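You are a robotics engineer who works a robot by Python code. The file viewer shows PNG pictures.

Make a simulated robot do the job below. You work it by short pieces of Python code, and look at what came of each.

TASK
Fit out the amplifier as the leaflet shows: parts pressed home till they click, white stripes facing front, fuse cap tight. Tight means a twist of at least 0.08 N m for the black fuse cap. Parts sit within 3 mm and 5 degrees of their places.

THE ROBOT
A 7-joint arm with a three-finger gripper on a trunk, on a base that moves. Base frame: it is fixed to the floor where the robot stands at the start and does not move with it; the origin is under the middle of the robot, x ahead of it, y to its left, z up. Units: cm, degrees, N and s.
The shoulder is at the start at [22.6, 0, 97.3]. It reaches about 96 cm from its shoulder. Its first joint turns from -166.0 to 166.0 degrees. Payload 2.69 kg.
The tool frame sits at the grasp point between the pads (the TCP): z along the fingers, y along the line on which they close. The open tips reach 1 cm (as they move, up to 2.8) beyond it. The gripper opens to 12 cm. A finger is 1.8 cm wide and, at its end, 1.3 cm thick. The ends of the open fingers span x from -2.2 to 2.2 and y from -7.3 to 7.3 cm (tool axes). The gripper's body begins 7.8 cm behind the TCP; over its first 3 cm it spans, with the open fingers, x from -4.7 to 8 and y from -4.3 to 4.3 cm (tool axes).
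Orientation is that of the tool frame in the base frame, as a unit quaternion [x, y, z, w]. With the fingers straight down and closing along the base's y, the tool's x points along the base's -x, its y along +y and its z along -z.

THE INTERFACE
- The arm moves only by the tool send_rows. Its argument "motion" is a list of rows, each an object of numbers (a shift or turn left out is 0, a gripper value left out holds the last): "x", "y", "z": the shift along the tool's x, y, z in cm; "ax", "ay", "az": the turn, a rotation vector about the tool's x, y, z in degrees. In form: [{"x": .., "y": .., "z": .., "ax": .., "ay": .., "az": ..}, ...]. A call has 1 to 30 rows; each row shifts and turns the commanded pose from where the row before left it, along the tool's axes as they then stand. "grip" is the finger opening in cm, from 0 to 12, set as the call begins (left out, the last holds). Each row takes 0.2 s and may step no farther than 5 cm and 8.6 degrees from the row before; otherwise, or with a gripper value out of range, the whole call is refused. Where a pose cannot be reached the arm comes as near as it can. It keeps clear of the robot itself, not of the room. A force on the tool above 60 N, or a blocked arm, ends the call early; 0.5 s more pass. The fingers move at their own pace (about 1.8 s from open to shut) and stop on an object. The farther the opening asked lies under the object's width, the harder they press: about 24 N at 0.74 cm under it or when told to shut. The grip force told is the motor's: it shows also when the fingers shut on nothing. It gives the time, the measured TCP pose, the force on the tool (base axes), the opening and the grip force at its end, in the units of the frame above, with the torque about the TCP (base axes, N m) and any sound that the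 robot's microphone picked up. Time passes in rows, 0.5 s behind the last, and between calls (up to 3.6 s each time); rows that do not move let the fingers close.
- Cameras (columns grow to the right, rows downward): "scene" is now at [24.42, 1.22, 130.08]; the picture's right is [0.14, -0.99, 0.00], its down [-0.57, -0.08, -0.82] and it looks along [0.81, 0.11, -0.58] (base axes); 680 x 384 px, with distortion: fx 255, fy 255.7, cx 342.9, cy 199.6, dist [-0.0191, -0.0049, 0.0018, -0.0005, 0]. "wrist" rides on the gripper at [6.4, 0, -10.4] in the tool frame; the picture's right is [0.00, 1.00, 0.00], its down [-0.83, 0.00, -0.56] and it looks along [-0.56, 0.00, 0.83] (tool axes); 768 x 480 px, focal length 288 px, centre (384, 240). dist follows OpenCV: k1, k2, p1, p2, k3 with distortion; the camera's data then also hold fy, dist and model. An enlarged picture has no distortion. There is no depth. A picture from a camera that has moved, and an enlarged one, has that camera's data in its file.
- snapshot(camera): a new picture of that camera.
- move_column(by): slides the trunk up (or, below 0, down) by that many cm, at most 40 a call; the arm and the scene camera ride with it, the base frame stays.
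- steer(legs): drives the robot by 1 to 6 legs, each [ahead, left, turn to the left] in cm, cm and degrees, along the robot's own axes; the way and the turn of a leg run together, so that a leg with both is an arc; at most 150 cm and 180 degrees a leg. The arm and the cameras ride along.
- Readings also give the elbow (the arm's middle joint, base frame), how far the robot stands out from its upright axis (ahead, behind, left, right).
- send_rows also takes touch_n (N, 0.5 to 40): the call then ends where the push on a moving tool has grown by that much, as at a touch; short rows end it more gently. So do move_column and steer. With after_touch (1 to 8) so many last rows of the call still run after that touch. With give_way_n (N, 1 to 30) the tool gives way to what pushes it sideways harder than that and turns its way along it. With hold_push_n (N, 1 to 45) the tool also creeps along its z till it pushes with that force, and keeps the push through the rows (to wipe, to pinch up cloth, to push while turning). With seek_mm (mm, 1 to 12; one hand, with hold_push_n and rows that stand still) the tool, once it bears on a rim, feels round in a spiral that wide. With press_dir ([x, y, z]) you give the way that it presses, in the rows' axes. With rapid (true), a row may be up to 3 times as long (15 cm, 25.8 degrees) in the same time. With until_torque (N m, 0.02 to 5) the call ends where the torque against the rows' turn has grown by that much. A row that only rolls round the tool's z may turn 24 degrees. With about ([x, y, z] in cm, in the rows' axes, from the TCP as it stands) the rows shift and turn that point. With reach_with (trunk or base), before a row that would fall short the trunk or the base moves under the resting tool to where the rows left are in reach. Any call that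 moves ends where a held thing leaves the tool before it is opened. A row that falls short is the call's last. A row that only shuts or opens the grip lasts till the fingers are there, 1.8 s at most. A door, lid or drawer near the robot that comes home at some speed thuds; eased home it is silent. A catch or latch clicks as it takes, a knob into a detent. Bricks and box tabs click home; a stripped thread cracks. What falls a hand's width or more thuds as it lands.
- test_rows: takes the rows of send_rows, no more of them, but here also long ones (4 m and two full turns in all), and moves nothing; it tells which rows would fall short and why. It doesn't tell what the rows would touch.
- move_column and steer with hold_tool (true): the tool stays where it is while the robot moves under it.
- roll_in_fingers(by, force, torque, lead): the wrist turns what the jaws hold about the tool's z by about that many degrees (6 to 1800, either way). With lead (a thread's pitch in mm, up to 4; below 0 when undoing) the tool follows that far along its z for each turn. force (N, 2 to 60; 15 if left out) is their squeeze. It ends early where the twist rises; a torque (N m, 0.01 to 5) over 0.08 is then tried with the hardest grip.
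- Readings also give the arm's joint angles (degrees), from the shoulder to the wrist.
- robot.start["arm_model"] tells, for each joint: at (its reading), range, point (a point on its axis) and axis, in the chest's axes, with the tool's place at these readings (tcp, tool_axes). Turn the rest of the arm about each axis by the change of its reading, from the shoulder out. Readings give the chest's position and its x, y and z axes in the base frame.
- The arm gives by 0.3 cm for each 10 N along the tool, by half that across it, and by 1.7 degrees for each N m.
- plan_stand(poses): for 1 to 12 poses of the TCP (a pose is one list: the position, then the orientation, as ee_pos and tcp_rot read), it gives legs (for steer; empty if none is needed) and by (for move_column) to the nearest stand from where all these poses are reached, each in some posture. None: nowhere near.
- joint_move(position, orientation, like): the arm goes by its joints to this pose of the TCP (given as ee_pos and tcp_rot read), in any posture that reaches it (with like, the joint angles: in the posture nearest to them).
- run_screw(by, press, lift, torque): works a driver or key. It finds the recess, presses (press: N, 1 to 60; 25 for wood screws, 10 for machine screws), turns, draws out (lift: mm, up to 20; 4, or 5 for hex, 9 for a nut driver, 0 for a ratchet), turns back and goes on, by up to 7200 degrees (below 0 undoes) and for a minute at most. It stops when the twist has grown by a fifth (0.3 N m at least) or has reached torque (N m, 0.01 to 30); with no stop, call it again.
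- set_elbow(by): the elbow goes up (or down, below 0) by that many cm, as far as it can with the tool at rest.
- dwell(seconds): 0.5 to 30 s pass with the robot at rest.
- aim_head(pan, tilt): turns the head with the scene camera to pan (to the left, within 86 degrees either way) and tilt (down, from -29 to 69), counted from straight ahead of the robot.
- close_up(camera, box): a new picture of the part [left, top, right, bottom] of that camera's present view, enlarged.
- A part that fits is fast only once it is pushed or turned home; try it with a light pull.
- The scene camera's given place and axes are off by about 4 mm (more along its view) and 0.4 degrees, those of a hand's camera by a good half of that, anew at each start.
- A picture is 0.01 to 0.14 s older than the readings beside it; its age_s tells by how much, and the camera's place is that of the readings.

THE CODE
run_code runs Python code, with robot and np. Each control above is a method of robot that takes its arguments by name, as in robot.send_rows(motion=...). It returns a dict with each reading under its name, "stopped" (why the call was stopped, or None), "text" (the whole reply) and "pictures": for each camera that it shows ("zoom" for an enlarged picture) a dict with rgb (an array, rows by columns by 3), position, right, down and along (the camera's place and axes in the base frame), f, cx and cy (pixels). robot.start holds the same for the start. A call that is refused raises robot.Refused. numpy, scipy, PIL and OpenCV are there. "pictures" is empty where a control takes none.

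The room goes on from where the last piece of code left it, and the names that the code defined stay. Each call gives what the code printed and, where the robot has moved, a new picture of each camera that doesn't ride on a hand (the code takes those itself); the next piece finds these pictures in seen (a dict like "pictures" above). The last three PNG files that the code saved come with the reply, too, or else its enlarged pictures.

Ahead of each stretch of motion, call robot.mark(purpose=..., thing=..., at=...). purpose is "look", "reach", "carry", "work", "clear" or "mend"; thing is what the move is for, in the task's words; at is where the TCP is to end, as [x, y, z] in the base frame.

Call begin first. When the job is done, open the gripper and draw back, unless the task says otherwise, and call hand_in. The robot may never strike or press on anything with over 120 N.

Request:
begin()

```text
The code runs in /workdir/runs/start0.
time_s: 0.0
ee_pos: [34.66, 23.84, 112.23]
tcp_rot: [0.0, 1.0, 0.001, 0.0]
contact_force: [0.9, 1.2, 0.2]
torque: [0.01, 0.01, 0.01]
grip_width: 12.0
grasp_force: 0.1
joint angles: [9.3, 120.8, -41.4, 110.6, -38.8, 115.0, -52.4]
elbow: [51.96, -2.43, 117.82]
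trunk travel left (down, up): [-55.0, 6.3]
robot x, y, heading: [0.1, -0.19, 0.2]
stands out: [60.0, 30.6, 32.0, 30.6]
chest position: [12.63, -0.06, 97.36]
chest axes: [[1.0, 0.0, 0.0], [0.0, 1.0, 0.0], [0.0, 0.0, 1.0]]
head pan, tilt: [7.9, 35.2]
at 0 s; pictures: scene
```

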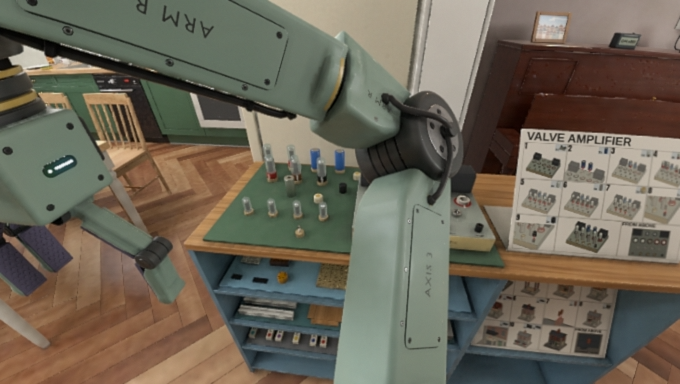

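```python
print(robot.start.keys())
print(robot.start['arm_model'])
for k,v in robot.start['pictures'].items():
    print(k,{a:b for a,b in v.items() if a!='rgb'})
from PIL import Image
r=robot.close_up(camera='scene',box=[500,120,680,270])
print(r['text'])
z=r['pictures']['zoom']; print(z['rgb'].shape)
Image.fromarray(z['rgb']).save('leaflet.png')
r=robot.close_up(camera='scene',box=[220,130,380,260])
Image.fromarray(r['pictures']['zoom']['rgb']).save('parts.png')
r=robot.snapshot(camera='wrist')
Image.fromarray(r['pictures']['wrist']['rgb']).save('w.png')
```

```text
dict_keys(['stopped', 'text', 'time_s', 'ee_pos', 'tcp_rot', 'contact_force', 'torque', 'grip_width', 'grasp_force', 'joint angles', 'elbow', 'trunk travel left (down, up)', 'robot x, y, heading', 'stands out', 'chest position', 'chest axes', 'head pan, tilt', 'pictures', 'arm_model'])
{'at': [9.33, 120.83, -41.38, 110.56, -38.79, 115.02, -52.43], 'range': [[-164.0, 164.0], [-66.0, 124.0], [-147.0, 147.0], [2.0, 147.0], [-164.0, 164.0], [-115.0, 115.0], [-172.0, 172.0]], 'point': [[10.0, 0.0, 10.0], [10.0, 0.0, 0.0], [19.15, -1.5, 5.53], [39.55, -2.49, 20.72], [35.64, 6.21, 28.09], [22.12, 23.78, 38.45], [22.12, 23.79, 31.45]], 'axis': [[0.0, 0.0, -1.0], [-0.1622, -0.9868, 0.0], [0.8474, -0.1393, 0.5124], [-0.4559, -0.6854, 0.5677], [-0.5524, 0.7181, 0.4233], [-0.7925, -0.6099, 0.0002], [-0.0004, 0.0002, -1.0]], 'slides': [False, False, False, False, False, False, False], 'tcp': [22.11, 23.79, 14.91], 'tool_axes': [[-1.0, -0.0002, 0.0004], [-0.0002, 1.0, 0.0002], [-0.0004, 0.0002, -1.0]]}
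scene {'position': array([ 24.42,   1.22, 130.08]), 'right': array([ 0.1372, -0.9905,  0.    ]), 'down': array([-0.5713, -0.0791, -0.8169]), 'along': array([ 0.8092,  0.112 , -0.5768]), 'f': 255.0, 'cx': 342.9, 'cy': 199.6, 'fy': 255.7, 'dist': array([-0.0191, -0.0049,  0.0018, -0.0005,  0.    ]), 'model': 'radial', 'age_s': 0.102}
wrist {'position': array([ 28.29,  23.81, 122.67]), 'right': array([-3.5e-03,  1.0e+00,  1.0e-04]), 'down': array([0.8313, 0.0029, 0.556 ]), 'along': array([ 0.556 ,  0.002 , -0.8313]), 'f': 287.7, 'cx': 384.0, 'cy': 240.0, 'age_s': 0.101}
2.41 times; it has an f, cx and cy of its own
(385, 680, 3)
at 0 s; pictures: leaflet.png, parts.png, w.png
```

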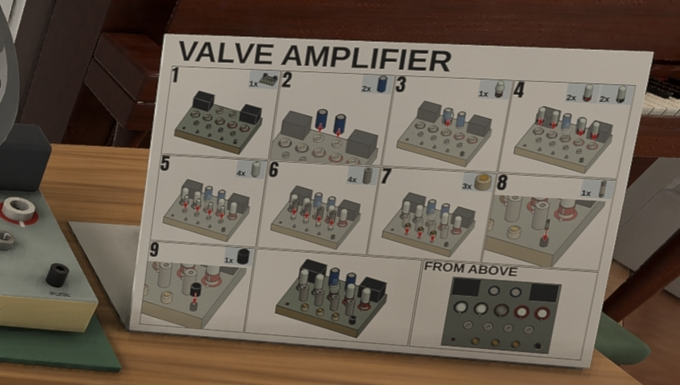

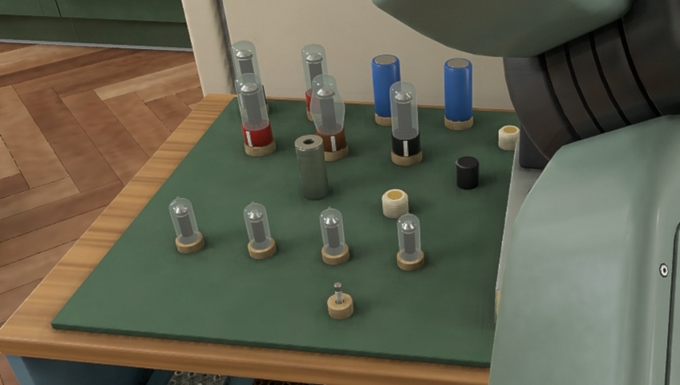

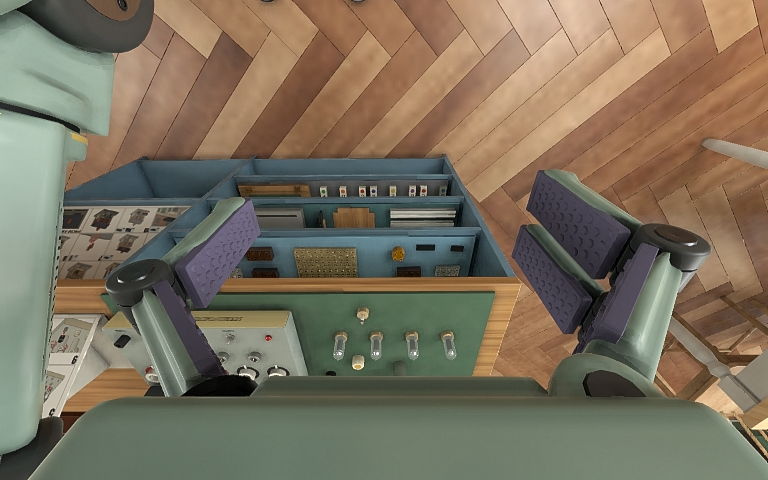

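```python
def zoom(cam,box,name=None):
    r=robot.close_up(camera=cam,box=box)
    z=r['pictures']['zoom']
    if name: Image.fromarray(z['rgb']).save(name)
    return z
a=zoom('scene',[515,138,605,188]); print(a['rgb'].shape,a['f'])
b=zoom('scene',[590,138,680,188])
c=zoom('scene',[515,176,605,226]); d=zoom('scene',[590,176,680,226])
e=zoom('scene',[505,212,595,262]); f=zoom('scene',[590,212,680,262])
def up(z,s=2): 
    im=Image.fromarray(z['rgb']); return np.array(im.resize((int(im.width*s),int(im.height*s)),Image.LANCZOS))
Image.fromarray(np.vstack([up(a,1.5),up(b,1.5)])).save('l1.png')
Image.fromarray(np.vstack([up(c,1.5),up(d,1.5)])).save('l2.png')
Image.fromarray(np.vstack([up(e,1.5),up(f,1.5)])).save('l3.png')
```

```text
(385, 680, 3) 1791.6
at 0 s; pictures: l1.png, l2.png, l3.png
```

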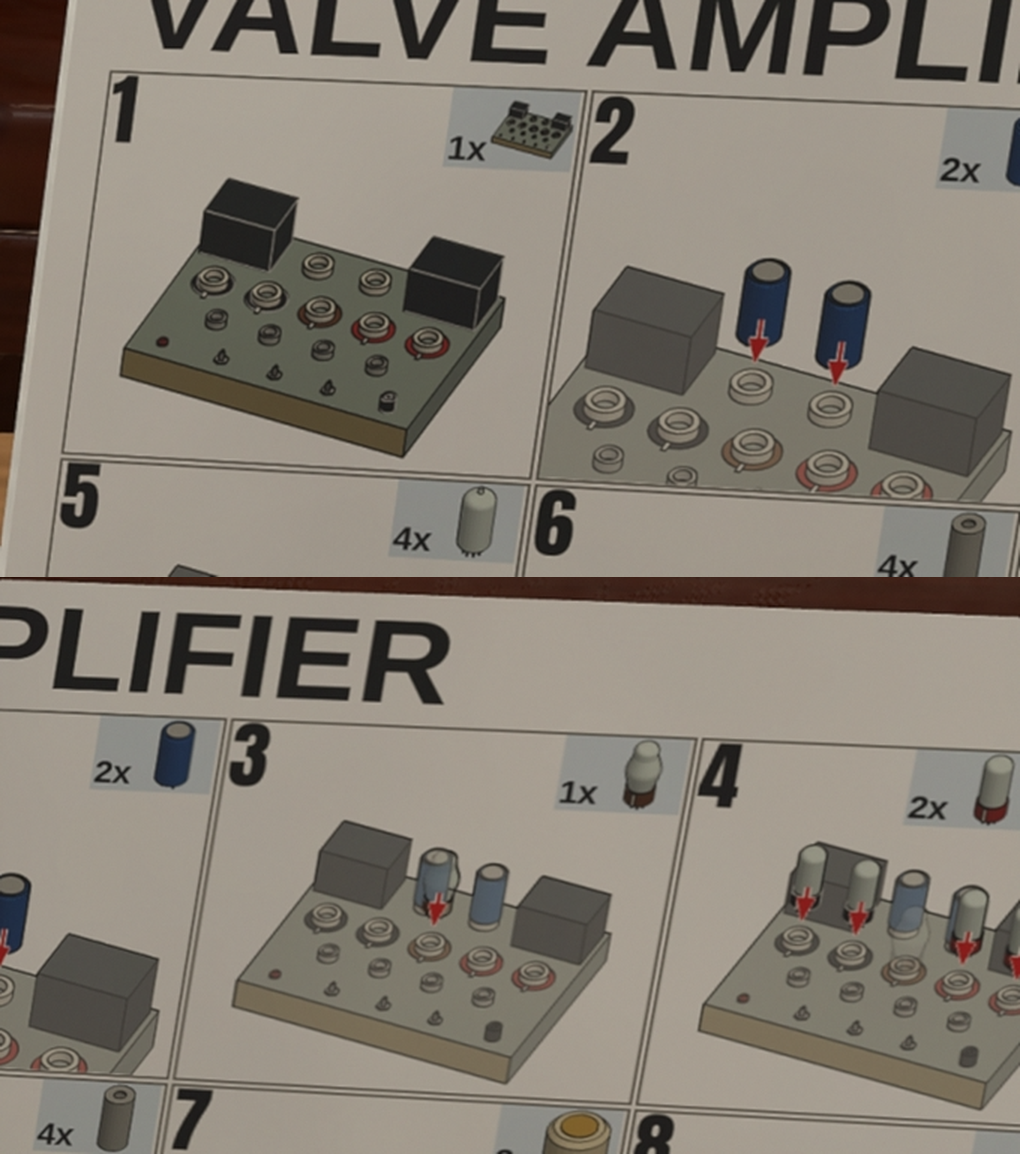

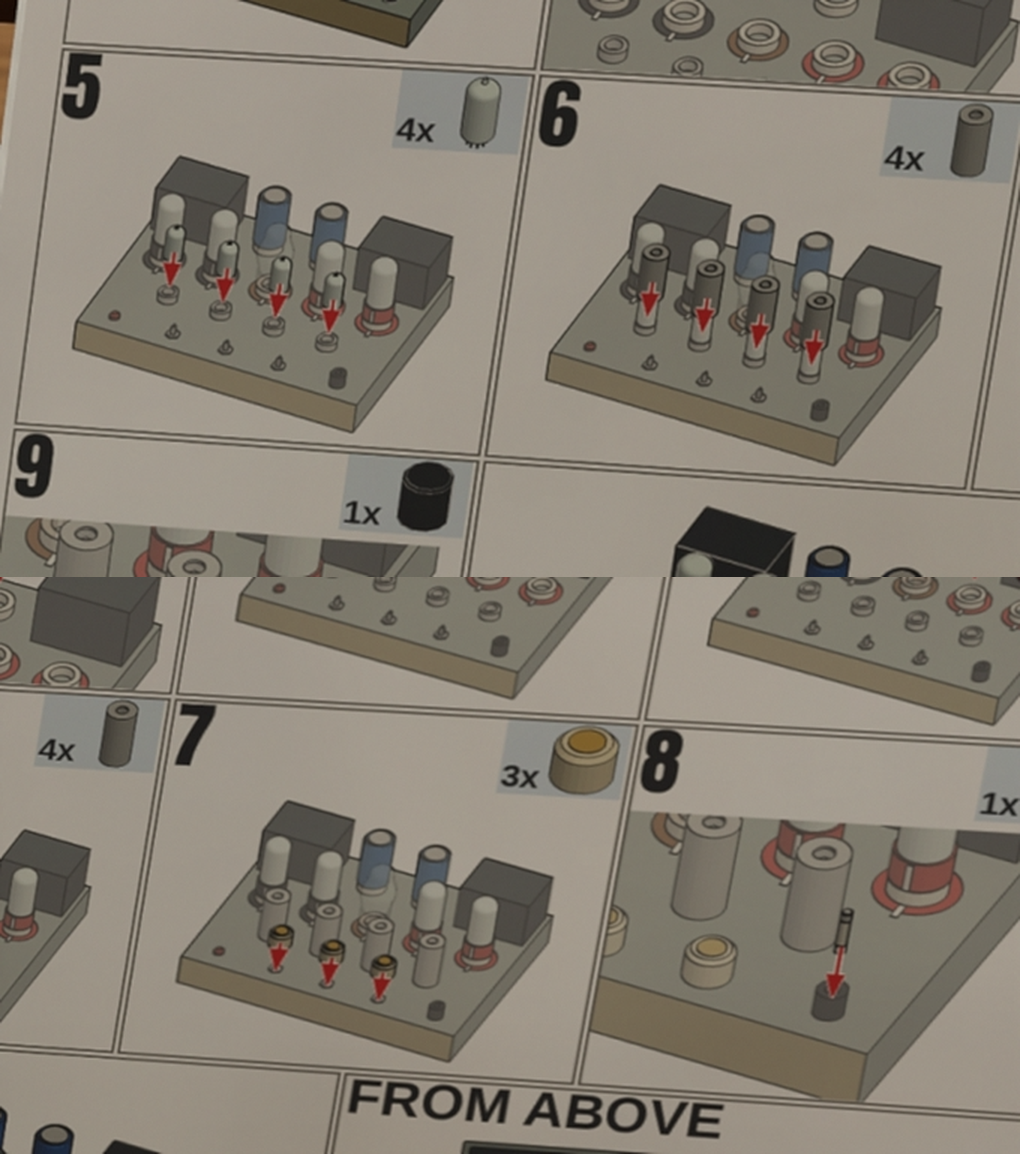

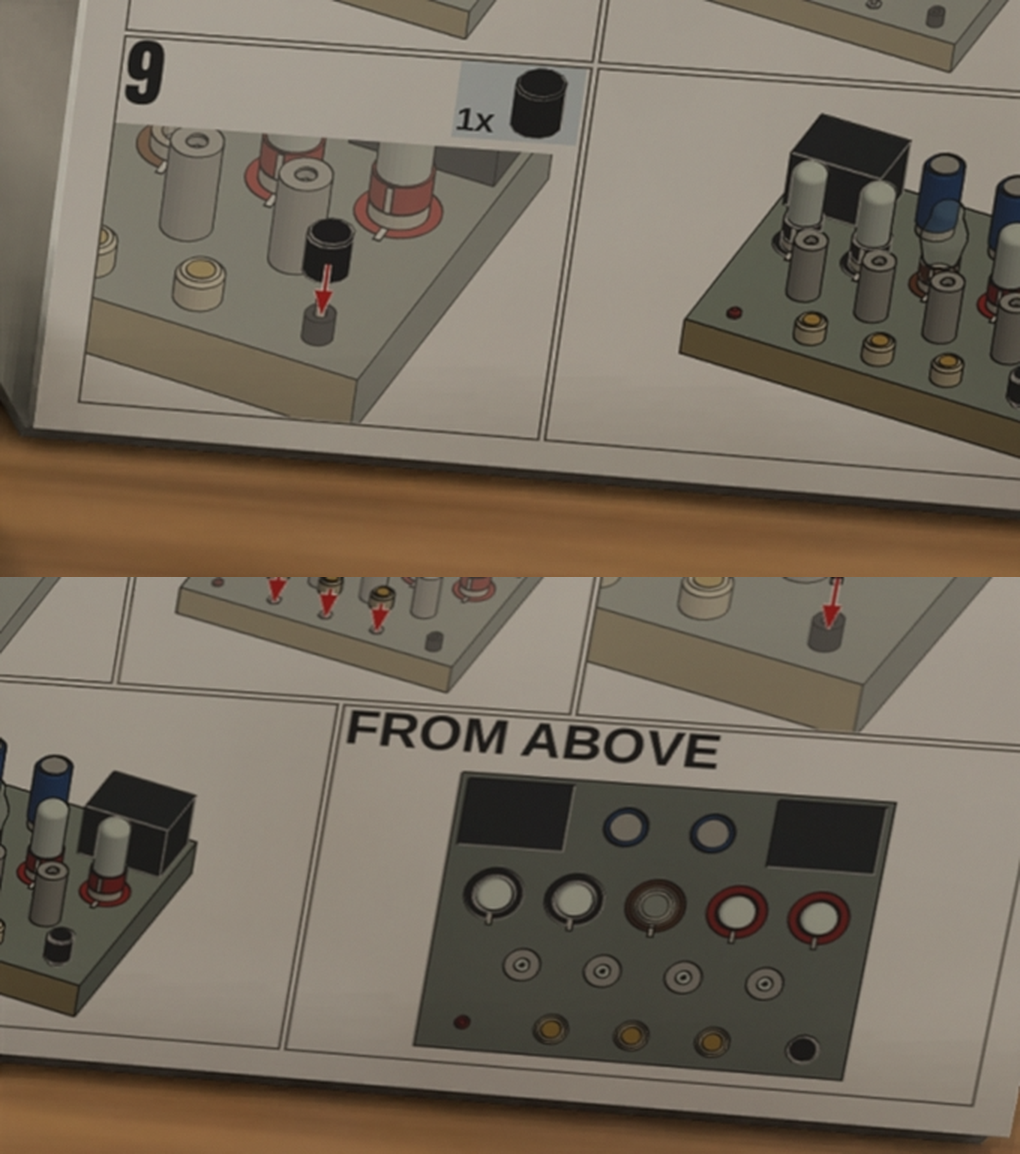

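```python
a=zoom('scene',[625,143,680,190]); b=zoom('scene',[625,183,680,228])
Image.fromarray(np.vstack([up(a,1.5),up(b,1.5)])).save('l1.png')
a=zoom('scene',[250,138,360,200]); b=zoom('scene',[235,180,365,250])
Image.fromarray(np.vstack([up(a,1.5),up(b,1.5)])).save('l2.png')
a=zoom('wrist',[90,280,330,400]); b=zoom('wrist',[290,280,530,400])
Image.fromarray(np.vstack([up(a,1.5),up(b,1.5)])).save('l3.png')
```

```text
at 0 s; pictures: l1.png, l2.png, l3.png
```

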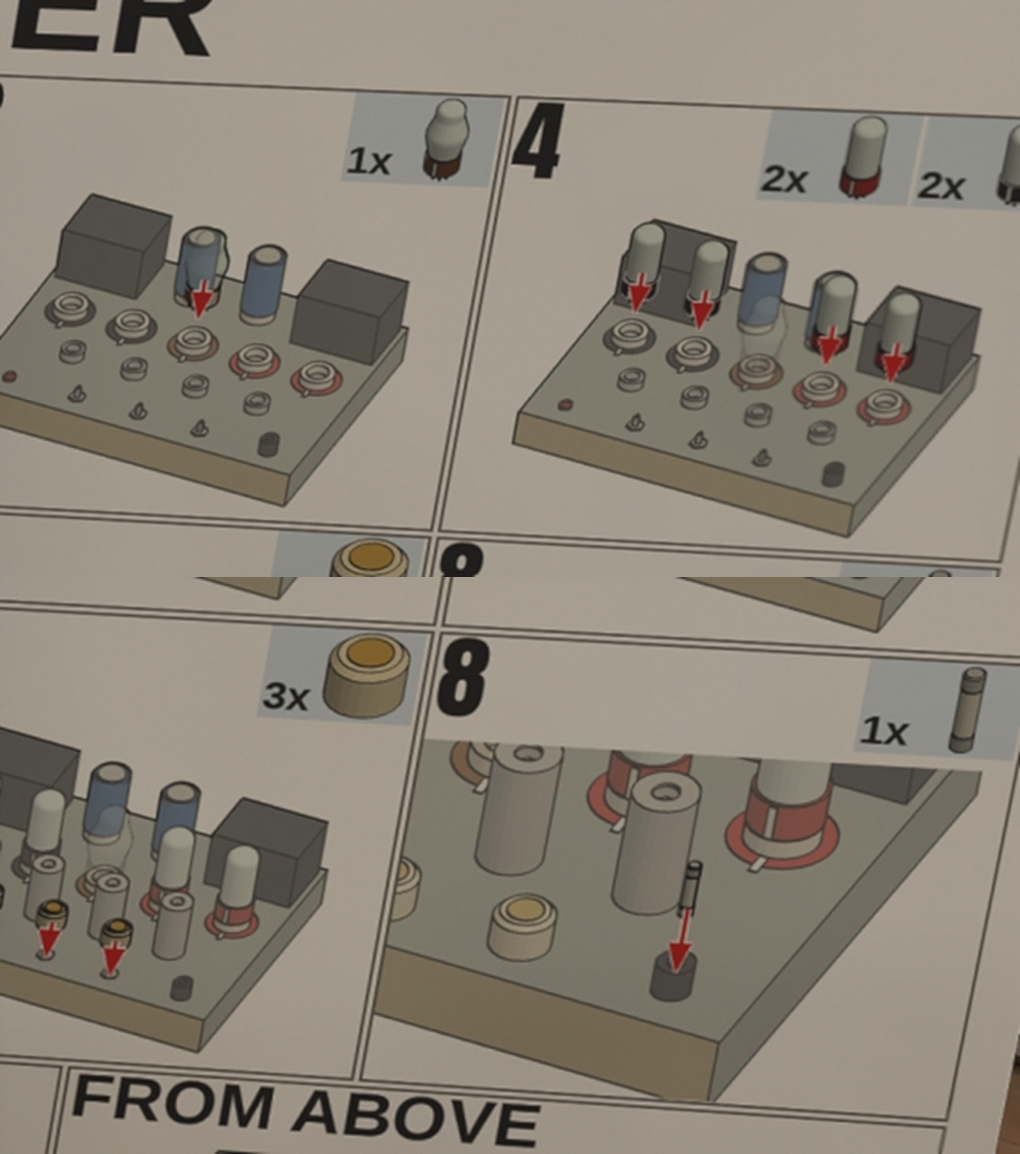

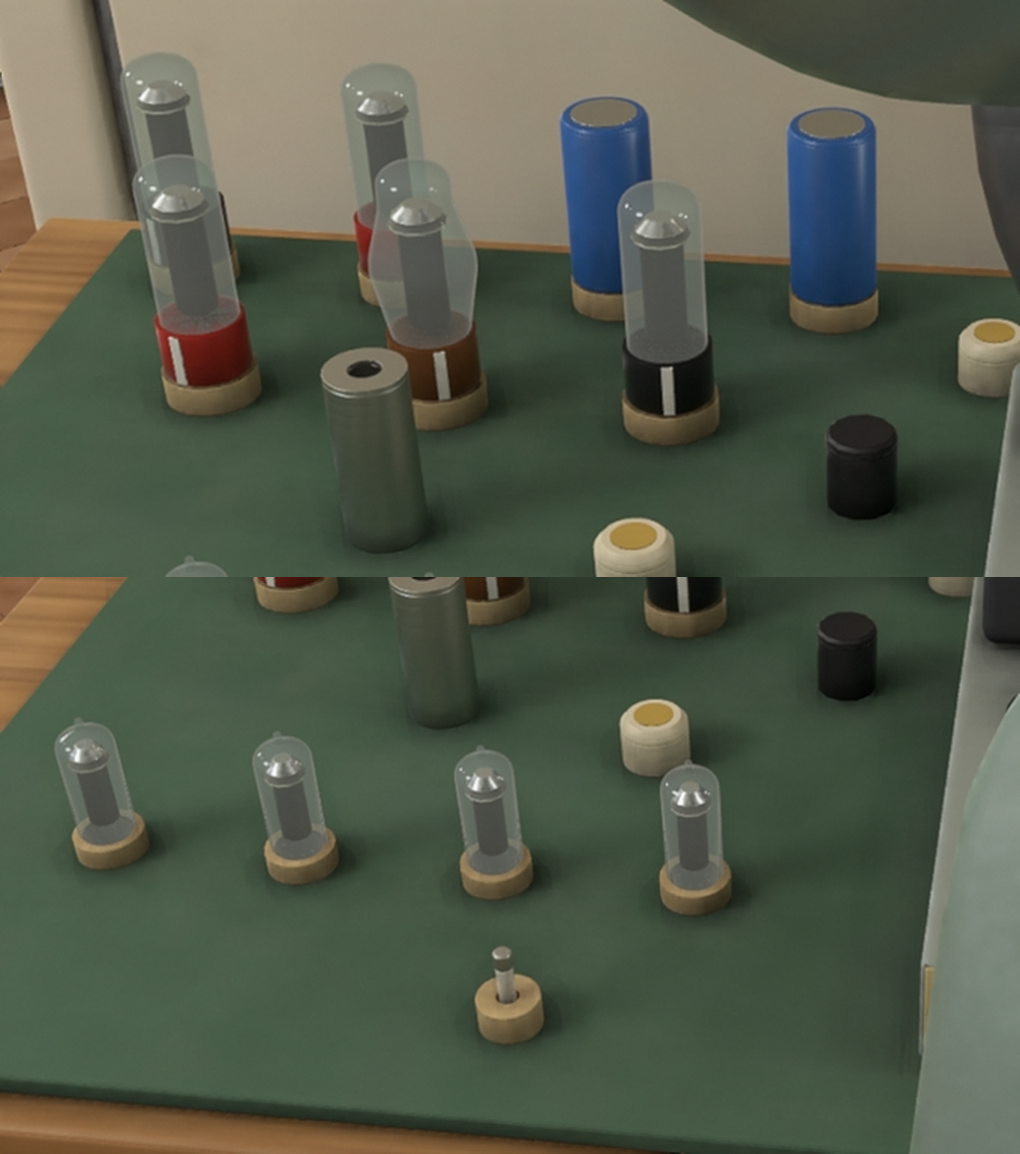

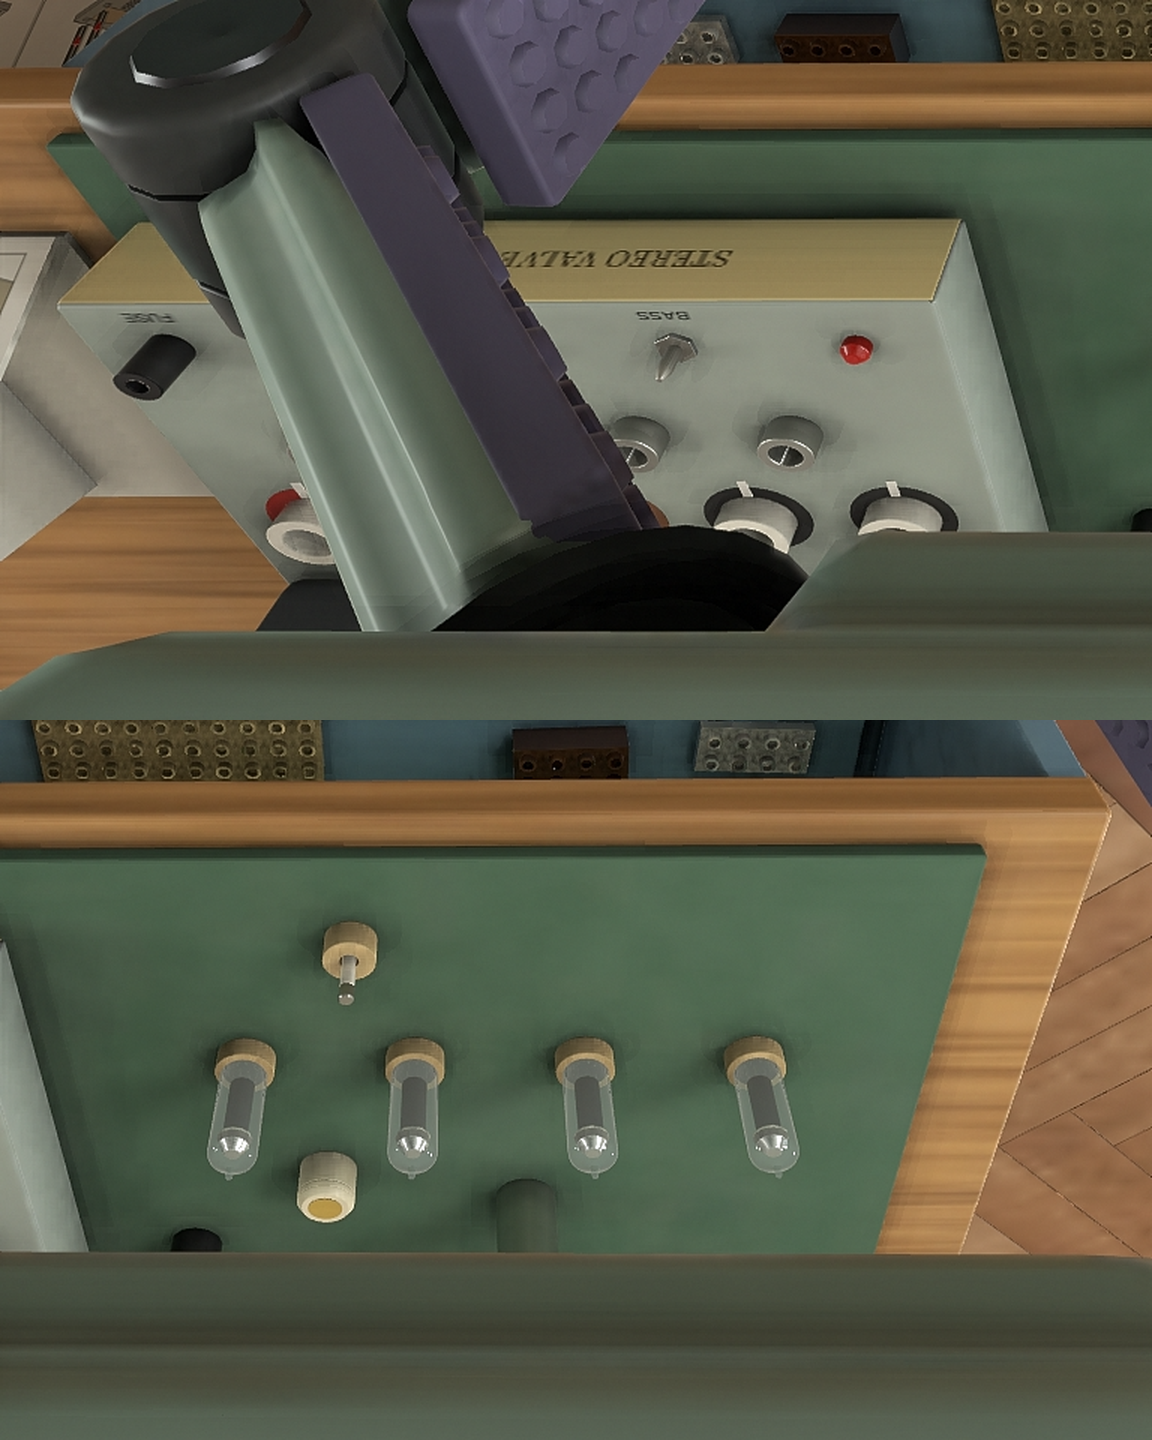

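```python
import cv2, json
from scipy.spatial.transform import Rotation as R
from scipy.optimize import least_squares
np.set_printoptions(precision=2,suppress=True,linewidth=160)
def ray(c,u,v):
    fy=c.get('fy',c['f'])
    if c.get('dist') is not None and np.any(c.get('dist')):
        K=np.array([[c['f'],0,c['cx']],[0,fy,c['cy']],[0,0,1]])
        p=cv2.undistortPoints(np.array([[[u,v]]],float),K,np.array(c['dist'],float))[0,0]
    else: p=[(u-c['cx'])/c['f'],(v-c['cy'])/fy]
    d=c['along']+p[0]*c['right']+p[1]*c['down']
    return np.array(c['position'],float),d/np.linalg.norm(d)
def proj(c,P):
    P=np.atleast_2d(np.array(P,float))-c['position']
    z=P@c['along']; x=P@c['right']/z; y=P@c['down']/z
    if c.get('dist') is not None and np.any(c.get('dist')):
        k1,k2,p1,p2,k3=c['dist']; r2=x*x+y*y; g=1+k1*r2+k2*r2**2+k3*r2**3
        x,y=x*g+2*p1*x*y+p2*(r2+2*x*x), y*g+p1*(r2+2*y*y)+2*p2*x*y
    return np.squeeze(np.stack([c['cx']+c['f']*x,c['cy']+c.get('fy',c['f'])*y],1))
def onz(c,u,v,z):
    o,d=ray(c,u,v); return o+d*(z-o[2])/d[2]
def tri(*obs):
    A=np.zeros((3,3));b=np.zeros(3);rs=[]
    for c,u,v in obs:
        o,d=ray(c,u,v); M=np.eye(3)-np.outer(d,d);A+=M;b+=M@o;rs.append((o,M))
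    p=np.linalg.solve(A,b)
    return p,[round(float(np.linalg.norm(M@(p-o))),2) for o,M in rs]
S1=zoom('scene',[250,138,360,200]); S2=zoom('scene',[235,180,365,250])
W1=zoom('wrist',[90,280,330,400]); W2=zoom('wrist',[290,280,530,400])
print({k:v for k,v in S2.items() if k!='rgb'},S2['rgb'].shape,W2['rgb'].shape)
def s2(u,v): return (S2,u/1.5,(v-577)/1.5)
def s1(u,v): return (S1,u/1.5,v/1.5)
def w2(u,v): return (W2,u/1.5,(v-720)/1.5)
def w1(u,v): return (W1,u/1.5,v/1.5)
print('fuse top',tri(s2(502,953),w2(346,998)))
print('knob top',tri(s2(653,713),w2(326,1209)))
for s,w in [((688,761),(229,1177)),((480,747),(412,1177)),((277,734),(596,1176)),((78,720),(779,1175))]:
    print('tip',tri(s2(*s),w2(*w)))
S0=robot.start['pictures']['scene']
print('mat corner',tri((S0,203,239),w2(985,853)))
```

```text
{'position': array([ 24.42,   1.22, 130.08]), 'right': array([ 0.14, -0.99,  0.  ]), 'down': array([-0.57, -0.08, -0.82]), 'along': array([ 0.81,  0.11, -0.58]), 'f': 1330.2, 'cx': 564.6, 'cy': 112.3, 'age_s': 0.102} (385, 680, 3) (480, 768, 3)
fuse top (array([73.17, 19.73, 85.23]), [0.31, 0.31])
knob top (array([89.29, 18.1 , 84.3 ]), [0.31, 0.31])
tip (array([80.79, 14.73, 88.27]), [0.33, 0.33])
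tip (array([80.79, 22.39, 88.19]), [0.28, 0.28])
tip (array([80.93, 30.14, 87.99]), [0.23, 0.23])
tip (array([80.94, 37.87, 87.89]), [0.22, 0.22])
mat corner (array([69.23, 46.26, 80.85]), [0.29, 0.29])
at 0 s; pictures: 018_zoom.png, 019_zoom.png, 020_zoom.png
```

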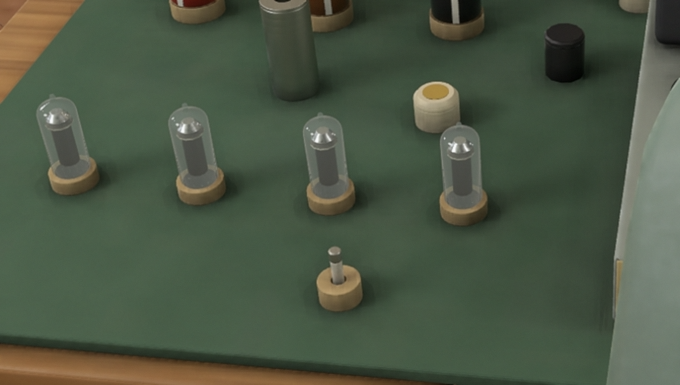

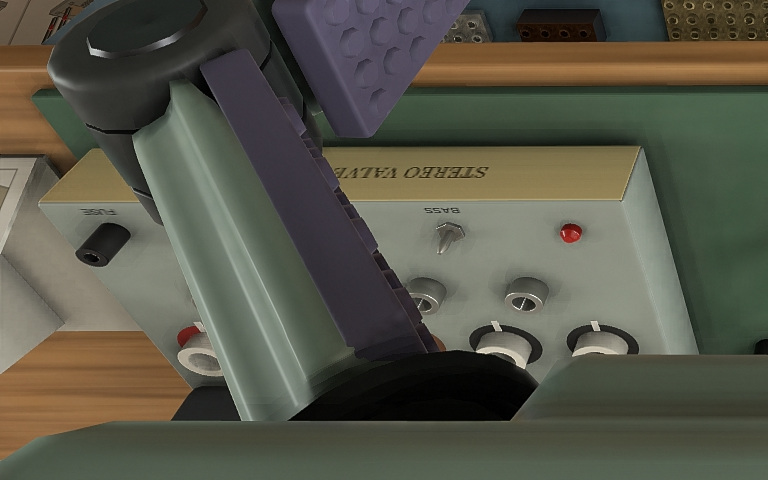

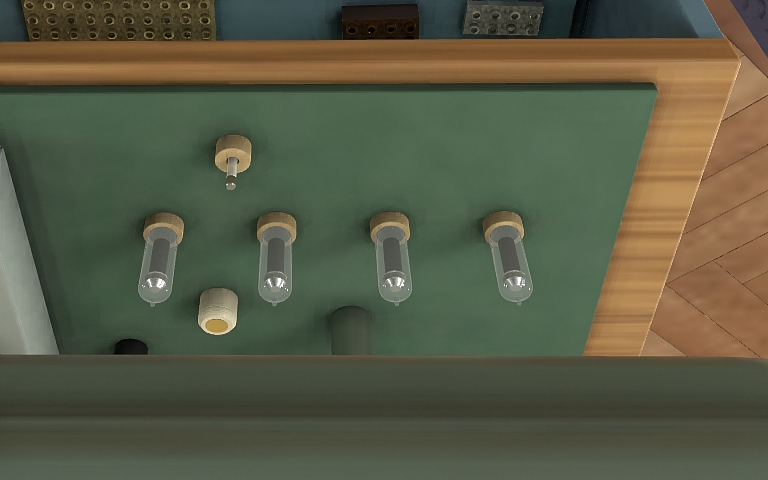

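```python
for n,(u,v) in dict(capR=(835,305),capL=(610,297),blkF=(671,415),brn=(440,402),redF=(211,388),redB=(398,285),blkB=(198,265),shield=(386,528),fcap=(861,498),knobB=(992,378)).items():
    print(n,onz(*s1(u,v),81.6))
for n,(u,v) in dict(ampFLbot=(963,220),ampFRbot=(137,223)).items(): print(n,onz(*w1(u,v),81.2))
for n,(u,v) in dict(ampFLtop=(933,300),ampFRtop=(58,303),fuseh=(170,350),sock=(790,435),big=(905,520)).items(): print(n,onz(*w1(u,v),85.5))
AM=robot.start['arm_model']
q0=np.array(AM['at']); PTS=np.array(AM['point']); AX=np.array(AM['axis']); AX/=np.linalg.norm(AX,axis=1)[:,None]
RNG=np.array(AM['range'])
def fk(q):
    Rm=np.eye(3);t=np.zeros(3);pts=[]
    for i in range(7):
        pts.append(Rm@PTS[i]+t)
        Ri=R.from_rotvec(AX[i]*np.radians(q[i]-q0[i])).as_matrix()
        t=t+Rm@(PTS[i]-Ri@PTS[i]); Rm=Rm@Ri
    return Rm@np.array(AM['tcp'])+t, Rm@np.array(AM['tool_axes']).T, np.array(pts)
print(fk(np.zeros(7)))
print(robot.plan_stand(poses=[[108,40,95,0,1,0,0],[75,-27,90,0,1,0,0],[100,-27,100,0,1,0,0],[73,20,85,0,1,0,0]])['text'])
```

```text
capR [111.79  14.45  81.6 ]
capL [111.17  24.09  81.6 ]
blkF [102.04  19.54  81.6 ]
brn [101.75  28.85  81.6 ]
redF [101.54  38.26  81.6 ]
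redB [110.97  33.39  81.6 ]
blkB [111.55  42.61  81.6 ]
shield [92.82 28.29 81.6 ]
fcap [97.19 11.31 81.6 ]
knobB [106.63   7.27  81.6 ]
ampFLbot [73.79  4.59 81.2 ]
ampFRbot [ 74.09 -31.23  81.2 ]
ampFLtop [73.76  4.53 85.5 ]
ampFRtop [ 74.06 -31.13  85.5 ]
fuseh [ 77.04 -28.05  85.5 ]
sock [82.82 -3.51 85.5 ]
big [89.37  0.27 85.5 ]
(array([  9.98,   0.  , -95.54]), array([[-1.,  0., -0.],
       [ 0.,  1., -0.],
       [ 0., -0., -1.]]), array([[ 10.  ,   0.  ,  10.  ],
       [ 10.  ,   0.  ,   0.  ],
       [ 10.  ,   0.  , -10.8 ],
       [ 13.52,   0.  , -36.  ],
       [ 10.  ,  -0.  , -47.53],
       [  9.99,  -0.  , -72.  ],
       [  9.99,   0.01, -79.  ]]))
legs: [[30.0, 0.0, 0.0], [0.0, 0.0, 30.0]]
by: 0.0
at 0 s; pictures: scene
```

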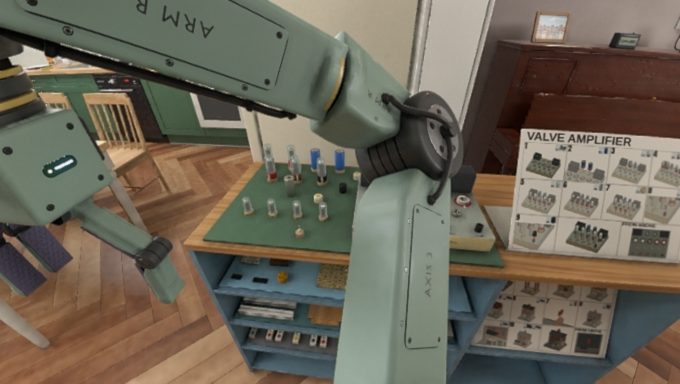

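```python
RD=np.diag([-1.,1,-1])
def Rz(a): return R.from_euler('z',a,degrees=True).as_matrix()
def ik(p,Rt,chest,head=0,qinit=None,j3=None,w=0.02):
    pc=Rz(-head)@(np.array(p,float)-chest); Rc=Rz(-head)@Rt
    qi=np.array(q0 if qinit is None else qinit,float)
    def f(q):
        t,Rm,_=fk(q)
        e=[*(t-pc),*(R.from_matrix(Rm@Rc.T).as_rotvec()*30)]
        e+=[0 if j3 is None else w*(q[2]-j3)]
        e+=list(0.0005*(q-qi))
        return e
    s=least_squares(f,np.clip(qi,RNG[:,0]+1,RNG[:,1]-1),bounds=(RNG[:,0],RNG[:,1]))
    t,Rm,pts=fk(s.x)
    return s.x,np.linalg.norm(f(s.x)[:6]),(Rz(head)@pts.T).T+chest
P=[(112,43,90),(112,43,100),(112,14,90),(112,14,103),(100,-18,96),(100,-18,106),(91,-28,96),(91,-28,106),(77,-28,88),(77,-28,98),(77,-6,88),(73,20,85),(73,20,98),(81,15,86),(81,15,100),(83,-3,92),(83,-3,103),(110,-20,103)]
for bx,by,hd,tz in [(32,10,0,103),(33,8,0,103),(30,12,0,103),(33,8,0,97.4)]:
    chest=np.array([bx,by,tz])+Rz(hd)@[12.55,0,0]
    print(bx,by,hd,tz)
    for p in P:
        q,e,pts=ik(p,RD,chest,hd,qinit=[20,110,-50,80,-40,90,-30],j3=-50)
        print(' ',p,q.round(0),round(e,2),pts[3].round(0))
```

```text
32 10 0 103
  (112, 43, 90) [  -8.   82.  -52.   55. -121.  115. -126.] 0.0 [ 90.  18. 100.]
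  (112, 43, 100) [ -10.   97.  -61.   44. -106.  115. -128.] 0.02 [ 89.  19. 109.]
  (112, 14, 90) [  33.   81.  -63.   83. -103.  115. -135.] 0.01 [86. -7. 99.]
  (112, 14, 103) [  32.  101.  -67.   73.  -86.  115. -136.] 0.02 [ 86.  -6. 111.]
  (100, -18, 96) [  74.   90.  -65.   90.  -90.  115. -164.] 0.01 [ 68. -24. 104.]
  (100, -18, 106) [  73.  105.  -67.   80.  -78.  115. -167.] 0.02 [ 68. -22. 114.]
  (91, -28, 96) [  90.   89.  -65.   95.  -89.  115. -172.] 2.03 [ 58. -26. 104.]
  (91, -28, 106) [  89.  103.  -64.   88.  -78.  115. -172.] 3.02 [ 58. -25. 112.]
  (77, -28, 88) [ 112.   81.  -71.  117.  -90.  112. -172.] 3.18 [ 44. -24.  99.]
  (77, -28, 98) [ 110.   91.  -62.  112.  -79.  115. -172.] 2.9 [ 45. -25. 106.]
  (77, -6, 88) [ 101.   76.  -66.  144.  -79.  115. -138.] 0.01 [ 51. -25.  96.]
  (73, 20, 85) [ 40.  74. -70. 147. -77. 115. -72.] 4.4 [ 84. -10.  94.]
  (73, 20, 98) [ 49. 102. -50. 146. -50. 101. -75.] 0.0 [ 80. -14. 112.]
  (81, 15, 86) [ 57.  73. -70. 146. -82. 115. -92.] 0.02 [ 76. -17.  94.]
  (81, 15, 100) [ 53.  92. -50. 135. -58. 115. -89.] 0.0 [ 78. -17. 107.]
  (83, -3, 92) [  87.   82.  -62.  136.  -75.  115. -130.] 0.01 [ 60. -26. 100.]
  (83, -3, 103) [  86.   97.  -52.  126.  -60.  115. -131.] 0.0 [ 60. -25. 110.]
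  (110, -20, 103) [  59.  101.  -68.   62.  -91.  113. -172.] 2.23 [ 76. -18. 111.]
33 8 0 103
  (112, 43, 90) [ -11.   82.  -51.   54. -122.  115. -125.] 0.0 [ 90.  17. 100.]
  (112, 43, 100) [ -12.   97.  -61.   43. -107.  115. -127.] 0.02 [ 90.  18. 109.]
  (112, 14, 90) [  32.   81.  -64.   85. -102.  115. -132.] 0.01 [88. -8. 99.]
  (112, 14, 103) [  31.  101.  -67.   75.  -85.  115. -133.] 0.02 [ 87.  -7. 111.]
  (100, -18, 96) [  75.   90.  -65.   94.  -88.  115. -160.] 0.01 [ 68. -26. 104.]
  (100, -18, 106) [  74.  105.  -65.   85.  -76.  115. -163.] 0.01 [ 68. -24. 114.]
  (91, -28, 96) [  91.   89.  -65.   98.  -87.  115. -172.] 0.65 [ 58. -28. 104.]
  (91, -28, 106) [  91.  103.  -64.   90.  -76.  115. -172.] 1.68 [ 58. -27. 113.]
  (77, -28, 88) [ 113.   78.  -69.  121.  -90.  115. -172.] 2.12 [ 45. -26.  97.]
  (77, -28, 98) [ 112.   91.  -62.  115.  -77.  115. -172.] 1.78 [ 45. -26. 106.]
  (77, -6, 88) [ 100.   76.  -66.  147.  -77.  115. -133.] 0.17 [ 53. -27.  96.]
  (73, 20, 85) [ 34.  74. -70. 147. -77. 115. -66.] 4.25 [86. -9. 94.]
  (73, 20, 98) [ 42. 101. -50. 145. -50. 102. -68.] 0.0 [ 83. -13. 112.]
  (81, 15, 86) [ 52.  73. -69. 147. -82. 115. -87.] 0.02 [ 79. -18.  94.]
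  (81, 15, 100) [ 49.  93. -50. 136. -57. 114. -84.] 0.0 [ 81. -17. 107.]
  (83, -3, 92) [  85.   82.  -61.  138.  -73.  115. -125.] 0.01 [ 62. -27.  99.]
  (83, -3, 103) [  84.   97.  -50.  128.  -57.  115. -126.] 0.0 [ 62. -27. 110.]
  (110, -20, 103) [  58.  101.  -67.   63.  -91.  115. -172.] 0.71 [ 77. -20. 111.]
30 12 0 103
  (112, 43, 90) [  -8.   82.  -50.   52. -123.  115. -131.] 0.0 [ 88.  20. 100.]
  (112, 43, 100) [ -10.   97.  -59.   40. -110.  115. -133.] 0.02 [ 87.  21. 109.]
  (112, 14, 90) [  32.   81.  -62.   78. -106.  115. -140.] 0.01 [84. -5. 99.]
  (112, 14, 103) [  31.  101.  -67.   67.  -88.  115. -142.] 0.02 [ 84.  -3. 111.]
  (100, -18, 96) [  71.   90.  -65.   83.  -93.  115. -169.] 0.01 [ 67. -21. 104.]
  (100, -18, 106) [  70.  105.  -68.   73.  -81.  115. -172.] 0.02 [ 67. -19. 114.]
  (91, -28, 96) [  87.   91.  -66.   91.  -90.  113. -172.] 3.5 [ 57. -24. 105.]
  (91, -28, 106) [  87.  102.  -64.   84.  -81.  115. -172.] 4.47 [ 58. -23. 112.]
  (77, -28, 88) [ 110.   85.  -73.  113.  -90.  109. -172.] 4.07 [ 44. -23. 101.]
  (77, -28, 98) [ 107.   92.  -63.  108.  -81.  115. -172.] 3.89 [ 45. -23. 106.]
  (77, -6, 88) [ 100.   76.  -67.  140.  -82.  115. -142.] 0.01 [ 49. -23.  96.]
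  (73, 20, 85) [ 47.  74. -71. 147. -78. 115. -79.] 3.64 [ 79. -11.  94.]
  (73, 20, 98) [ 51.  97. -50. 144. -52. 106. -79.] 0.0 [ 77. -14. 110.]
  (81, 15, 86) [ 60.  74. -70. 143. -84. 115. -98.] 0.02 [ 73. -17.  94.]
  (81, 15, 100) [ 57.  92. -52. 133. -60. 115. -96.] 0.0 [ 75. -16. 107.]
  (83, -3, 92) [  87.   82.  -63.  131.  -78.  115. -135.] 0.01 [ 58. -24. 100.]
  (83, -3, 103) [  86.   98.  -54.  122.  -63.  115. -136.] 0.0 [ 58. -23. 110.]
  (110, -20, 103) [  58.  102.  -71.   60.  -91.  110. -172.] 4.15 [ 74. -16. 112.]
33 8 0 97.4
  (112, 43, 90) [ -11.   90.  -57.   49. -113.  115. -125.] 0.01 [ 90.  18. 100.]
  (112, 43, 100) [ -17.  106.  -68.   30. -101.  115. -132.] 0.04 [ 87.  21. 109.]
  (112, 14, 90) [  32.   89.  -65.   82.  -94.  115. -131.] 0.01 [88. -8. 99.]
  (112, 14, 103) [  30.  110.  -70.   68.  -78.  115. -136.] 0.03 [ 86.  -6. 111.]
  (100, -18, 96) [  74.   98.  -65.   90.  -81.  115. -161.] 0.01 [ 68. -25. 104.]
  (100, -18, 106) [  73.  114.  -68.   77.  -69.  115. -167.] 0.02 [ 68. -22. 113.]
  (91, -28, 96) [  91.   97.  -64.   93.  -81.  115. -172.] 1.03 [ 58. -28. 104.]
  (91, -28, 106) [  91.  111.  -63.   85.  -70.  115. -172.] 2.93 [ 58. -25. 112.]
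  (77, -28, 88) [ 112.   86.  -64.  118.  -82.  115. -172.] 1.73 [ 45. -27.  96.]
  (77, -28, 98) [ 112.   99.  -59.  110.  -70.  115. -172.] 2.3 [ 45. -26. 105.]
  (77, -6, 88) [  98.   83.  -56.  143.  -66.  115. -131.] 0.01 [ 54. -28.  95.]
  (73, 20, 85) [ 32.  81. -59. 147. -65. 115. -61.] 2.7 [88. -8. 93.]
  (73, 20, 98) [ 55. 118. -45. 138. -39.  94. -83.] 0.01 [ 75. -16. 116.]
  (81, 15, 86) [ 50.  81. -60. 144. -71. 115. -84.] 0.01 [ 81. -17.  93.]
  (81, 15, 100) [ 61. 113. -50. 129. -46. 102. -98.] 0.0 [ 74. -19. 113.]
  (83, -3, 92) [  84.   89.  -55.  134.  -65.  115. -125.] 0.0 [ 62. -28.  99.]
  (83, -3, 103) [  91.  111.  -50.  121.  -49.  109. -135.] 0.0 [ 58. -25. 113.]
  (110, -20, 103) [  58.  108.  -70.   59.  -84.  115. -172.] 1.85 [ 76. -19. 110.]
at 0 s; pictures: none, as the robot has not moved
```

```python
def best(p,Rt,chest,hd,side):
    out=[]
    for j3 in (60,75,90,105,120,135):
        q,e,pts=ik(p,Rt,chest,hd,qinit=[-side*40,105,side*j3,80,side*70,90,side*60],j3=side*j3,w=0.05)
        m=np.min(np.minimum(q-RNG[:,0],RNG[:,1]-q))
        out.append((m-100*e,q,e,pts[3]))
    return max(out,key=lambda a:a[0])
for side in (-1,1):
  for bx,by,hd,tz in [(32,5,0,103)]:
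    chest=np.array([bx,by,tz])+Rz(hd)@[12.55,0,0]
    print(side,bx,by,hd,tz)
    for p in P:
        m,q,e,el=best(p,RD,chest,hd,side)
        print(' ',p,q.round(0),round(e,2),el.round(0),round(m))
```

```text
-1 32 5 0 103
  (112, 43, 90) [ -13.  105. -105.   42.  -69.   91. -127.] 0.0 [ 88.  16. 111.] 19
  (112, 43, 100) [ -21.  110. -105.   24.  -68.  102. -135.] 0.0 [ 85.  21. 115.] 13
  (112, 14, 90) [  33.  104.  -90.   82.  -77.   92. -131.] 0.0 [ 86. -11. 111.] 20
  (112, 14, 103) [  30.  117.  -90.   71.  -64.   99. -137.] 0.0 [ 84.  -8. 120.] 7
  (100, -18, 96) [  76.  100.  -75.   96.  -78.  104. -157.] 0.0 [ 67. -28. 110.] 11
  (100, -18, 106) [  75.  114.  -75.   86.  -66.  105. -162.] 0.0 [ 66. -25. 119.] 10
  (91, -28, 96) [  93.  101.  -75.  100.  -76.  103. -171.] 0.0 [ 56. -30. 111.] 1
  (91, -28, 106) [  88.  104.  -64.   90.  -74.  115. -171.] 0.02 [ 59. -29. 113.] -2
  (77, -28, 88) [ 112.   77.  -68.  123.  -90.  115. -172.] 0.03 [ 44. -29.  96.] -3
  (77, -28, 98) [ 111.   91.  -61.  116.  -75.  115. -171.] 0.0 [ 45. -30. 105.] 0
  (77, -6, 88) [  93.   76.  -65.  147.  -76.  115. -126.] 0.64 [ 56. -30.  96.] -64
  (73, 20, 85) [ 32.  84. -75. 147. -78. 104. -65.] 2.23 [ 87. -11. 100.] -223
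  (73, 20, 98) [ 51. 122. -57. 142. -46.  83. -82.] 0.02 [ 75. -16. 124.] 0
  (81, 15, 86) [ 50.  86. -75. 144. -80. 102. -85.] 0.0 [ 80. -20. 102.] 3
  (81, 15, 100) [ 59. 116. -60. 133. -51.  91. -98.] 0.0 [ 74. -20. 121.] 8
  (83, -3, 92) [  95.  121.  -75.  139.  -58.   76. -136.] 0.0 [ 56. -26. 122.] 3
  (83, -3, 103) [  98.  124.  -59.  128.  -46.   89. -140.] 0.0 [ 54. -24. 125.] 0
  (110, -20, 103) [  57.  106.  -75.   62.  -82.  110. -171.] 0.0 [ 76. -22. 114.] 1
1 32 5 0 103
  (112, 43, 90) [-64.  97.  85.  65.  89.  95. 172.] 5.82 [ 73.  36. 108.] -582
  (112, 43, 100) [-63. 102.  76.  62.  90. 104. 172.] 6.97 [ 74.  35. 111.] -697
  (112, 14, 90) [-51. 104.  90.  82.  77.  92. 149.] 0.0 [ 80.  30. 111.] 20
  (112, 14, 103) [-48. 117.  90.  71.  64.  99. 155.] 0.0 [ 79.  26. 120.] 7
  (100, -18, 96) [-22. 100.  75.  96.  78. 104. 104.] 0.0 [ 89.  15. 110.] 11
  (100, -18, 106) [-21. 114.  75.  86.  66. 105. 109.] 0.0 [ 86.  14. 119.] 10
  (91, -28, 96) [ -9. 101.  75. 100.  76. 103.  86.] 0.0 [ 90.   7. 111.] 12
  (91, -28, 106) [ -9. 116.  75.  90.  63. 103.  92.] 0.0 [ 87.   7. 120.] 8
  (77, -28, 88) [ -4.  88.  75. 122.  84. 104.  61.] 0.0 [ 91.   4. 103.] 11
  (77, -28, 98) [ -9. 115.  75. 116.  61.  91.  69.] 0.0 [ 87.   7. 119.] 9
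  (77, -6, 88) [-41.  76.  65. 147.  76. 115.  74.] 0.63 [83. 26. 96.] -63
  (73, 20, 85) [-111.   84.   75.  147.   78.  104.  143.] 2.22 [ 45.  40. 100.] -222
  (73, 20, 98) [-129.  122.   57.  142.   46.   83.  160.] 0.02 [ 38.  30. 124.] 0
  (81, 15, 86) [-91.  86.  75. 144.  80. 102. 127.] 0.0 [ 57.  41. 102.] 3
  (81, 15, 100) [-100.  116.   60.  133.   51.   91.  139.] 0.0 [ 52.  37. 121.] 8
  (83, -3, 92) [-63. 121.  75. 138.  58.  76. 104.] 0.0 [ 71.  31. 122.] 3
  (83, -3, 103) [-66. 124.  59. 128.  46.  89. 109.] 0.0 [ 69.  30. 125.] 0
  (110, -20, 103) [-10. 115.  90.  62.  68. 101. 125.] 0.0 [ 87.   7. 118.] 9
at 0 s; pictures: none, as the robot has not moved
```

```python
LOG=[]
def show(r,full=False):
    global ST
    ST=r; LOG.append({k:v for k,v in r.items() if k!='pictures'})
    if full: print(r['text']); return
    skip=('elbow','trunk travel','robot x','stands out','chest','head pan','time_s','tcp_rot')
    print(' | '.join(l for l in r['text'].split('\n') if not l.startswith(skip)))
robot.mark(purpose='reach',thing='blue capacitor',at=[67.7,29.8,118.2])
show(robot.move_column(by=6))
show(robot.steer(legs=[[33,6,0]]),True)
Wa=robot.snapshot(camera='wrist')['pictures']['wrist']; Image.fromarray(Wa['rgb']).save('w.png')
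```

```text
ee_pos: [34.75, 23.8, 118.18] | contact_force: [0.7, 0.7, 0.4] | torque: [-0.01, 0.02, 0.03] | grip_width: 12.0 | grasp_force: 0.1 | joint angles: [9.3, 120.7, -41.4, 110.7, -38.8, 115.0, -52.3]
time_s: 3.6
ee_pos: [67.55, 29.71, 118.2]
tcp_rot: [0.001, 1.0, 0.001, 0.0]
contact_force: [0.8, -0.4, -0.7]
torque: [0.0, -0.01, 0.03]
grip_width: 12.0
grasp_force: 0.0
joint angles: [9.3, 120.7, -41.3, 110.6, -38.8, 115.1, -52.3]
elbow: [85.39, 3.2, 123.88]
trunk travel left (down, up): [-61.0, 0.3]
robot x, y, heading: [32.99, 5.81, -0.1]
stands out: [60.0, 30.6, 31.9, 30.6]
chest position: [45.45, 5.95, 103.24]
chest axes: [[1.0, -0.0014, 0.0005], [0.0014, 1.0, 0.0], [-0.0005, 0.0, 1.0]]
head pan, tilt: [7.9, 35.2]
at 4 s; pictures: scene, w.png
```

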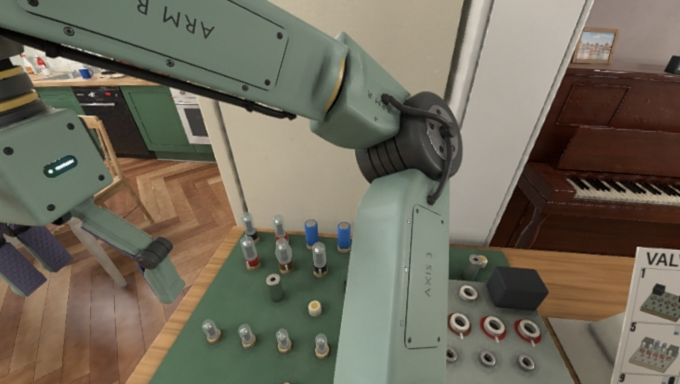

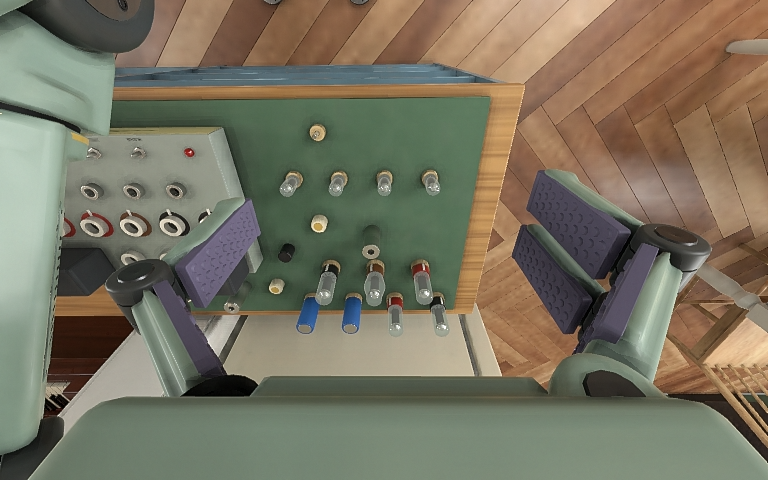

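```python
Sb=seen['scene']
W3=zoom('wrist',[260,230,460,355]); W4=zoom('wrist',[60,120,260,245]); W5=zoom('wrist',[260,110,460,235])
S3=zoom('scene',[220,205,360,320]); S4=zoom('scene',[430,240,560,380]); W6=zoom('wrist',[420,260,560,390])
Image.fromarray(np.vstack([up(W3,1.5),up(W5,1.5)])).save('a.png')
Image.fromarray(np.vstack([up(S3,1.5),up(S4,1.5)])).save('b.png')
Image.fromarray(np.vstack([up(W4,1.5),up(W6,1.5)])).save('c.png')
```

```text
at 4 s; pictures: a.png, b.png, c.png
```

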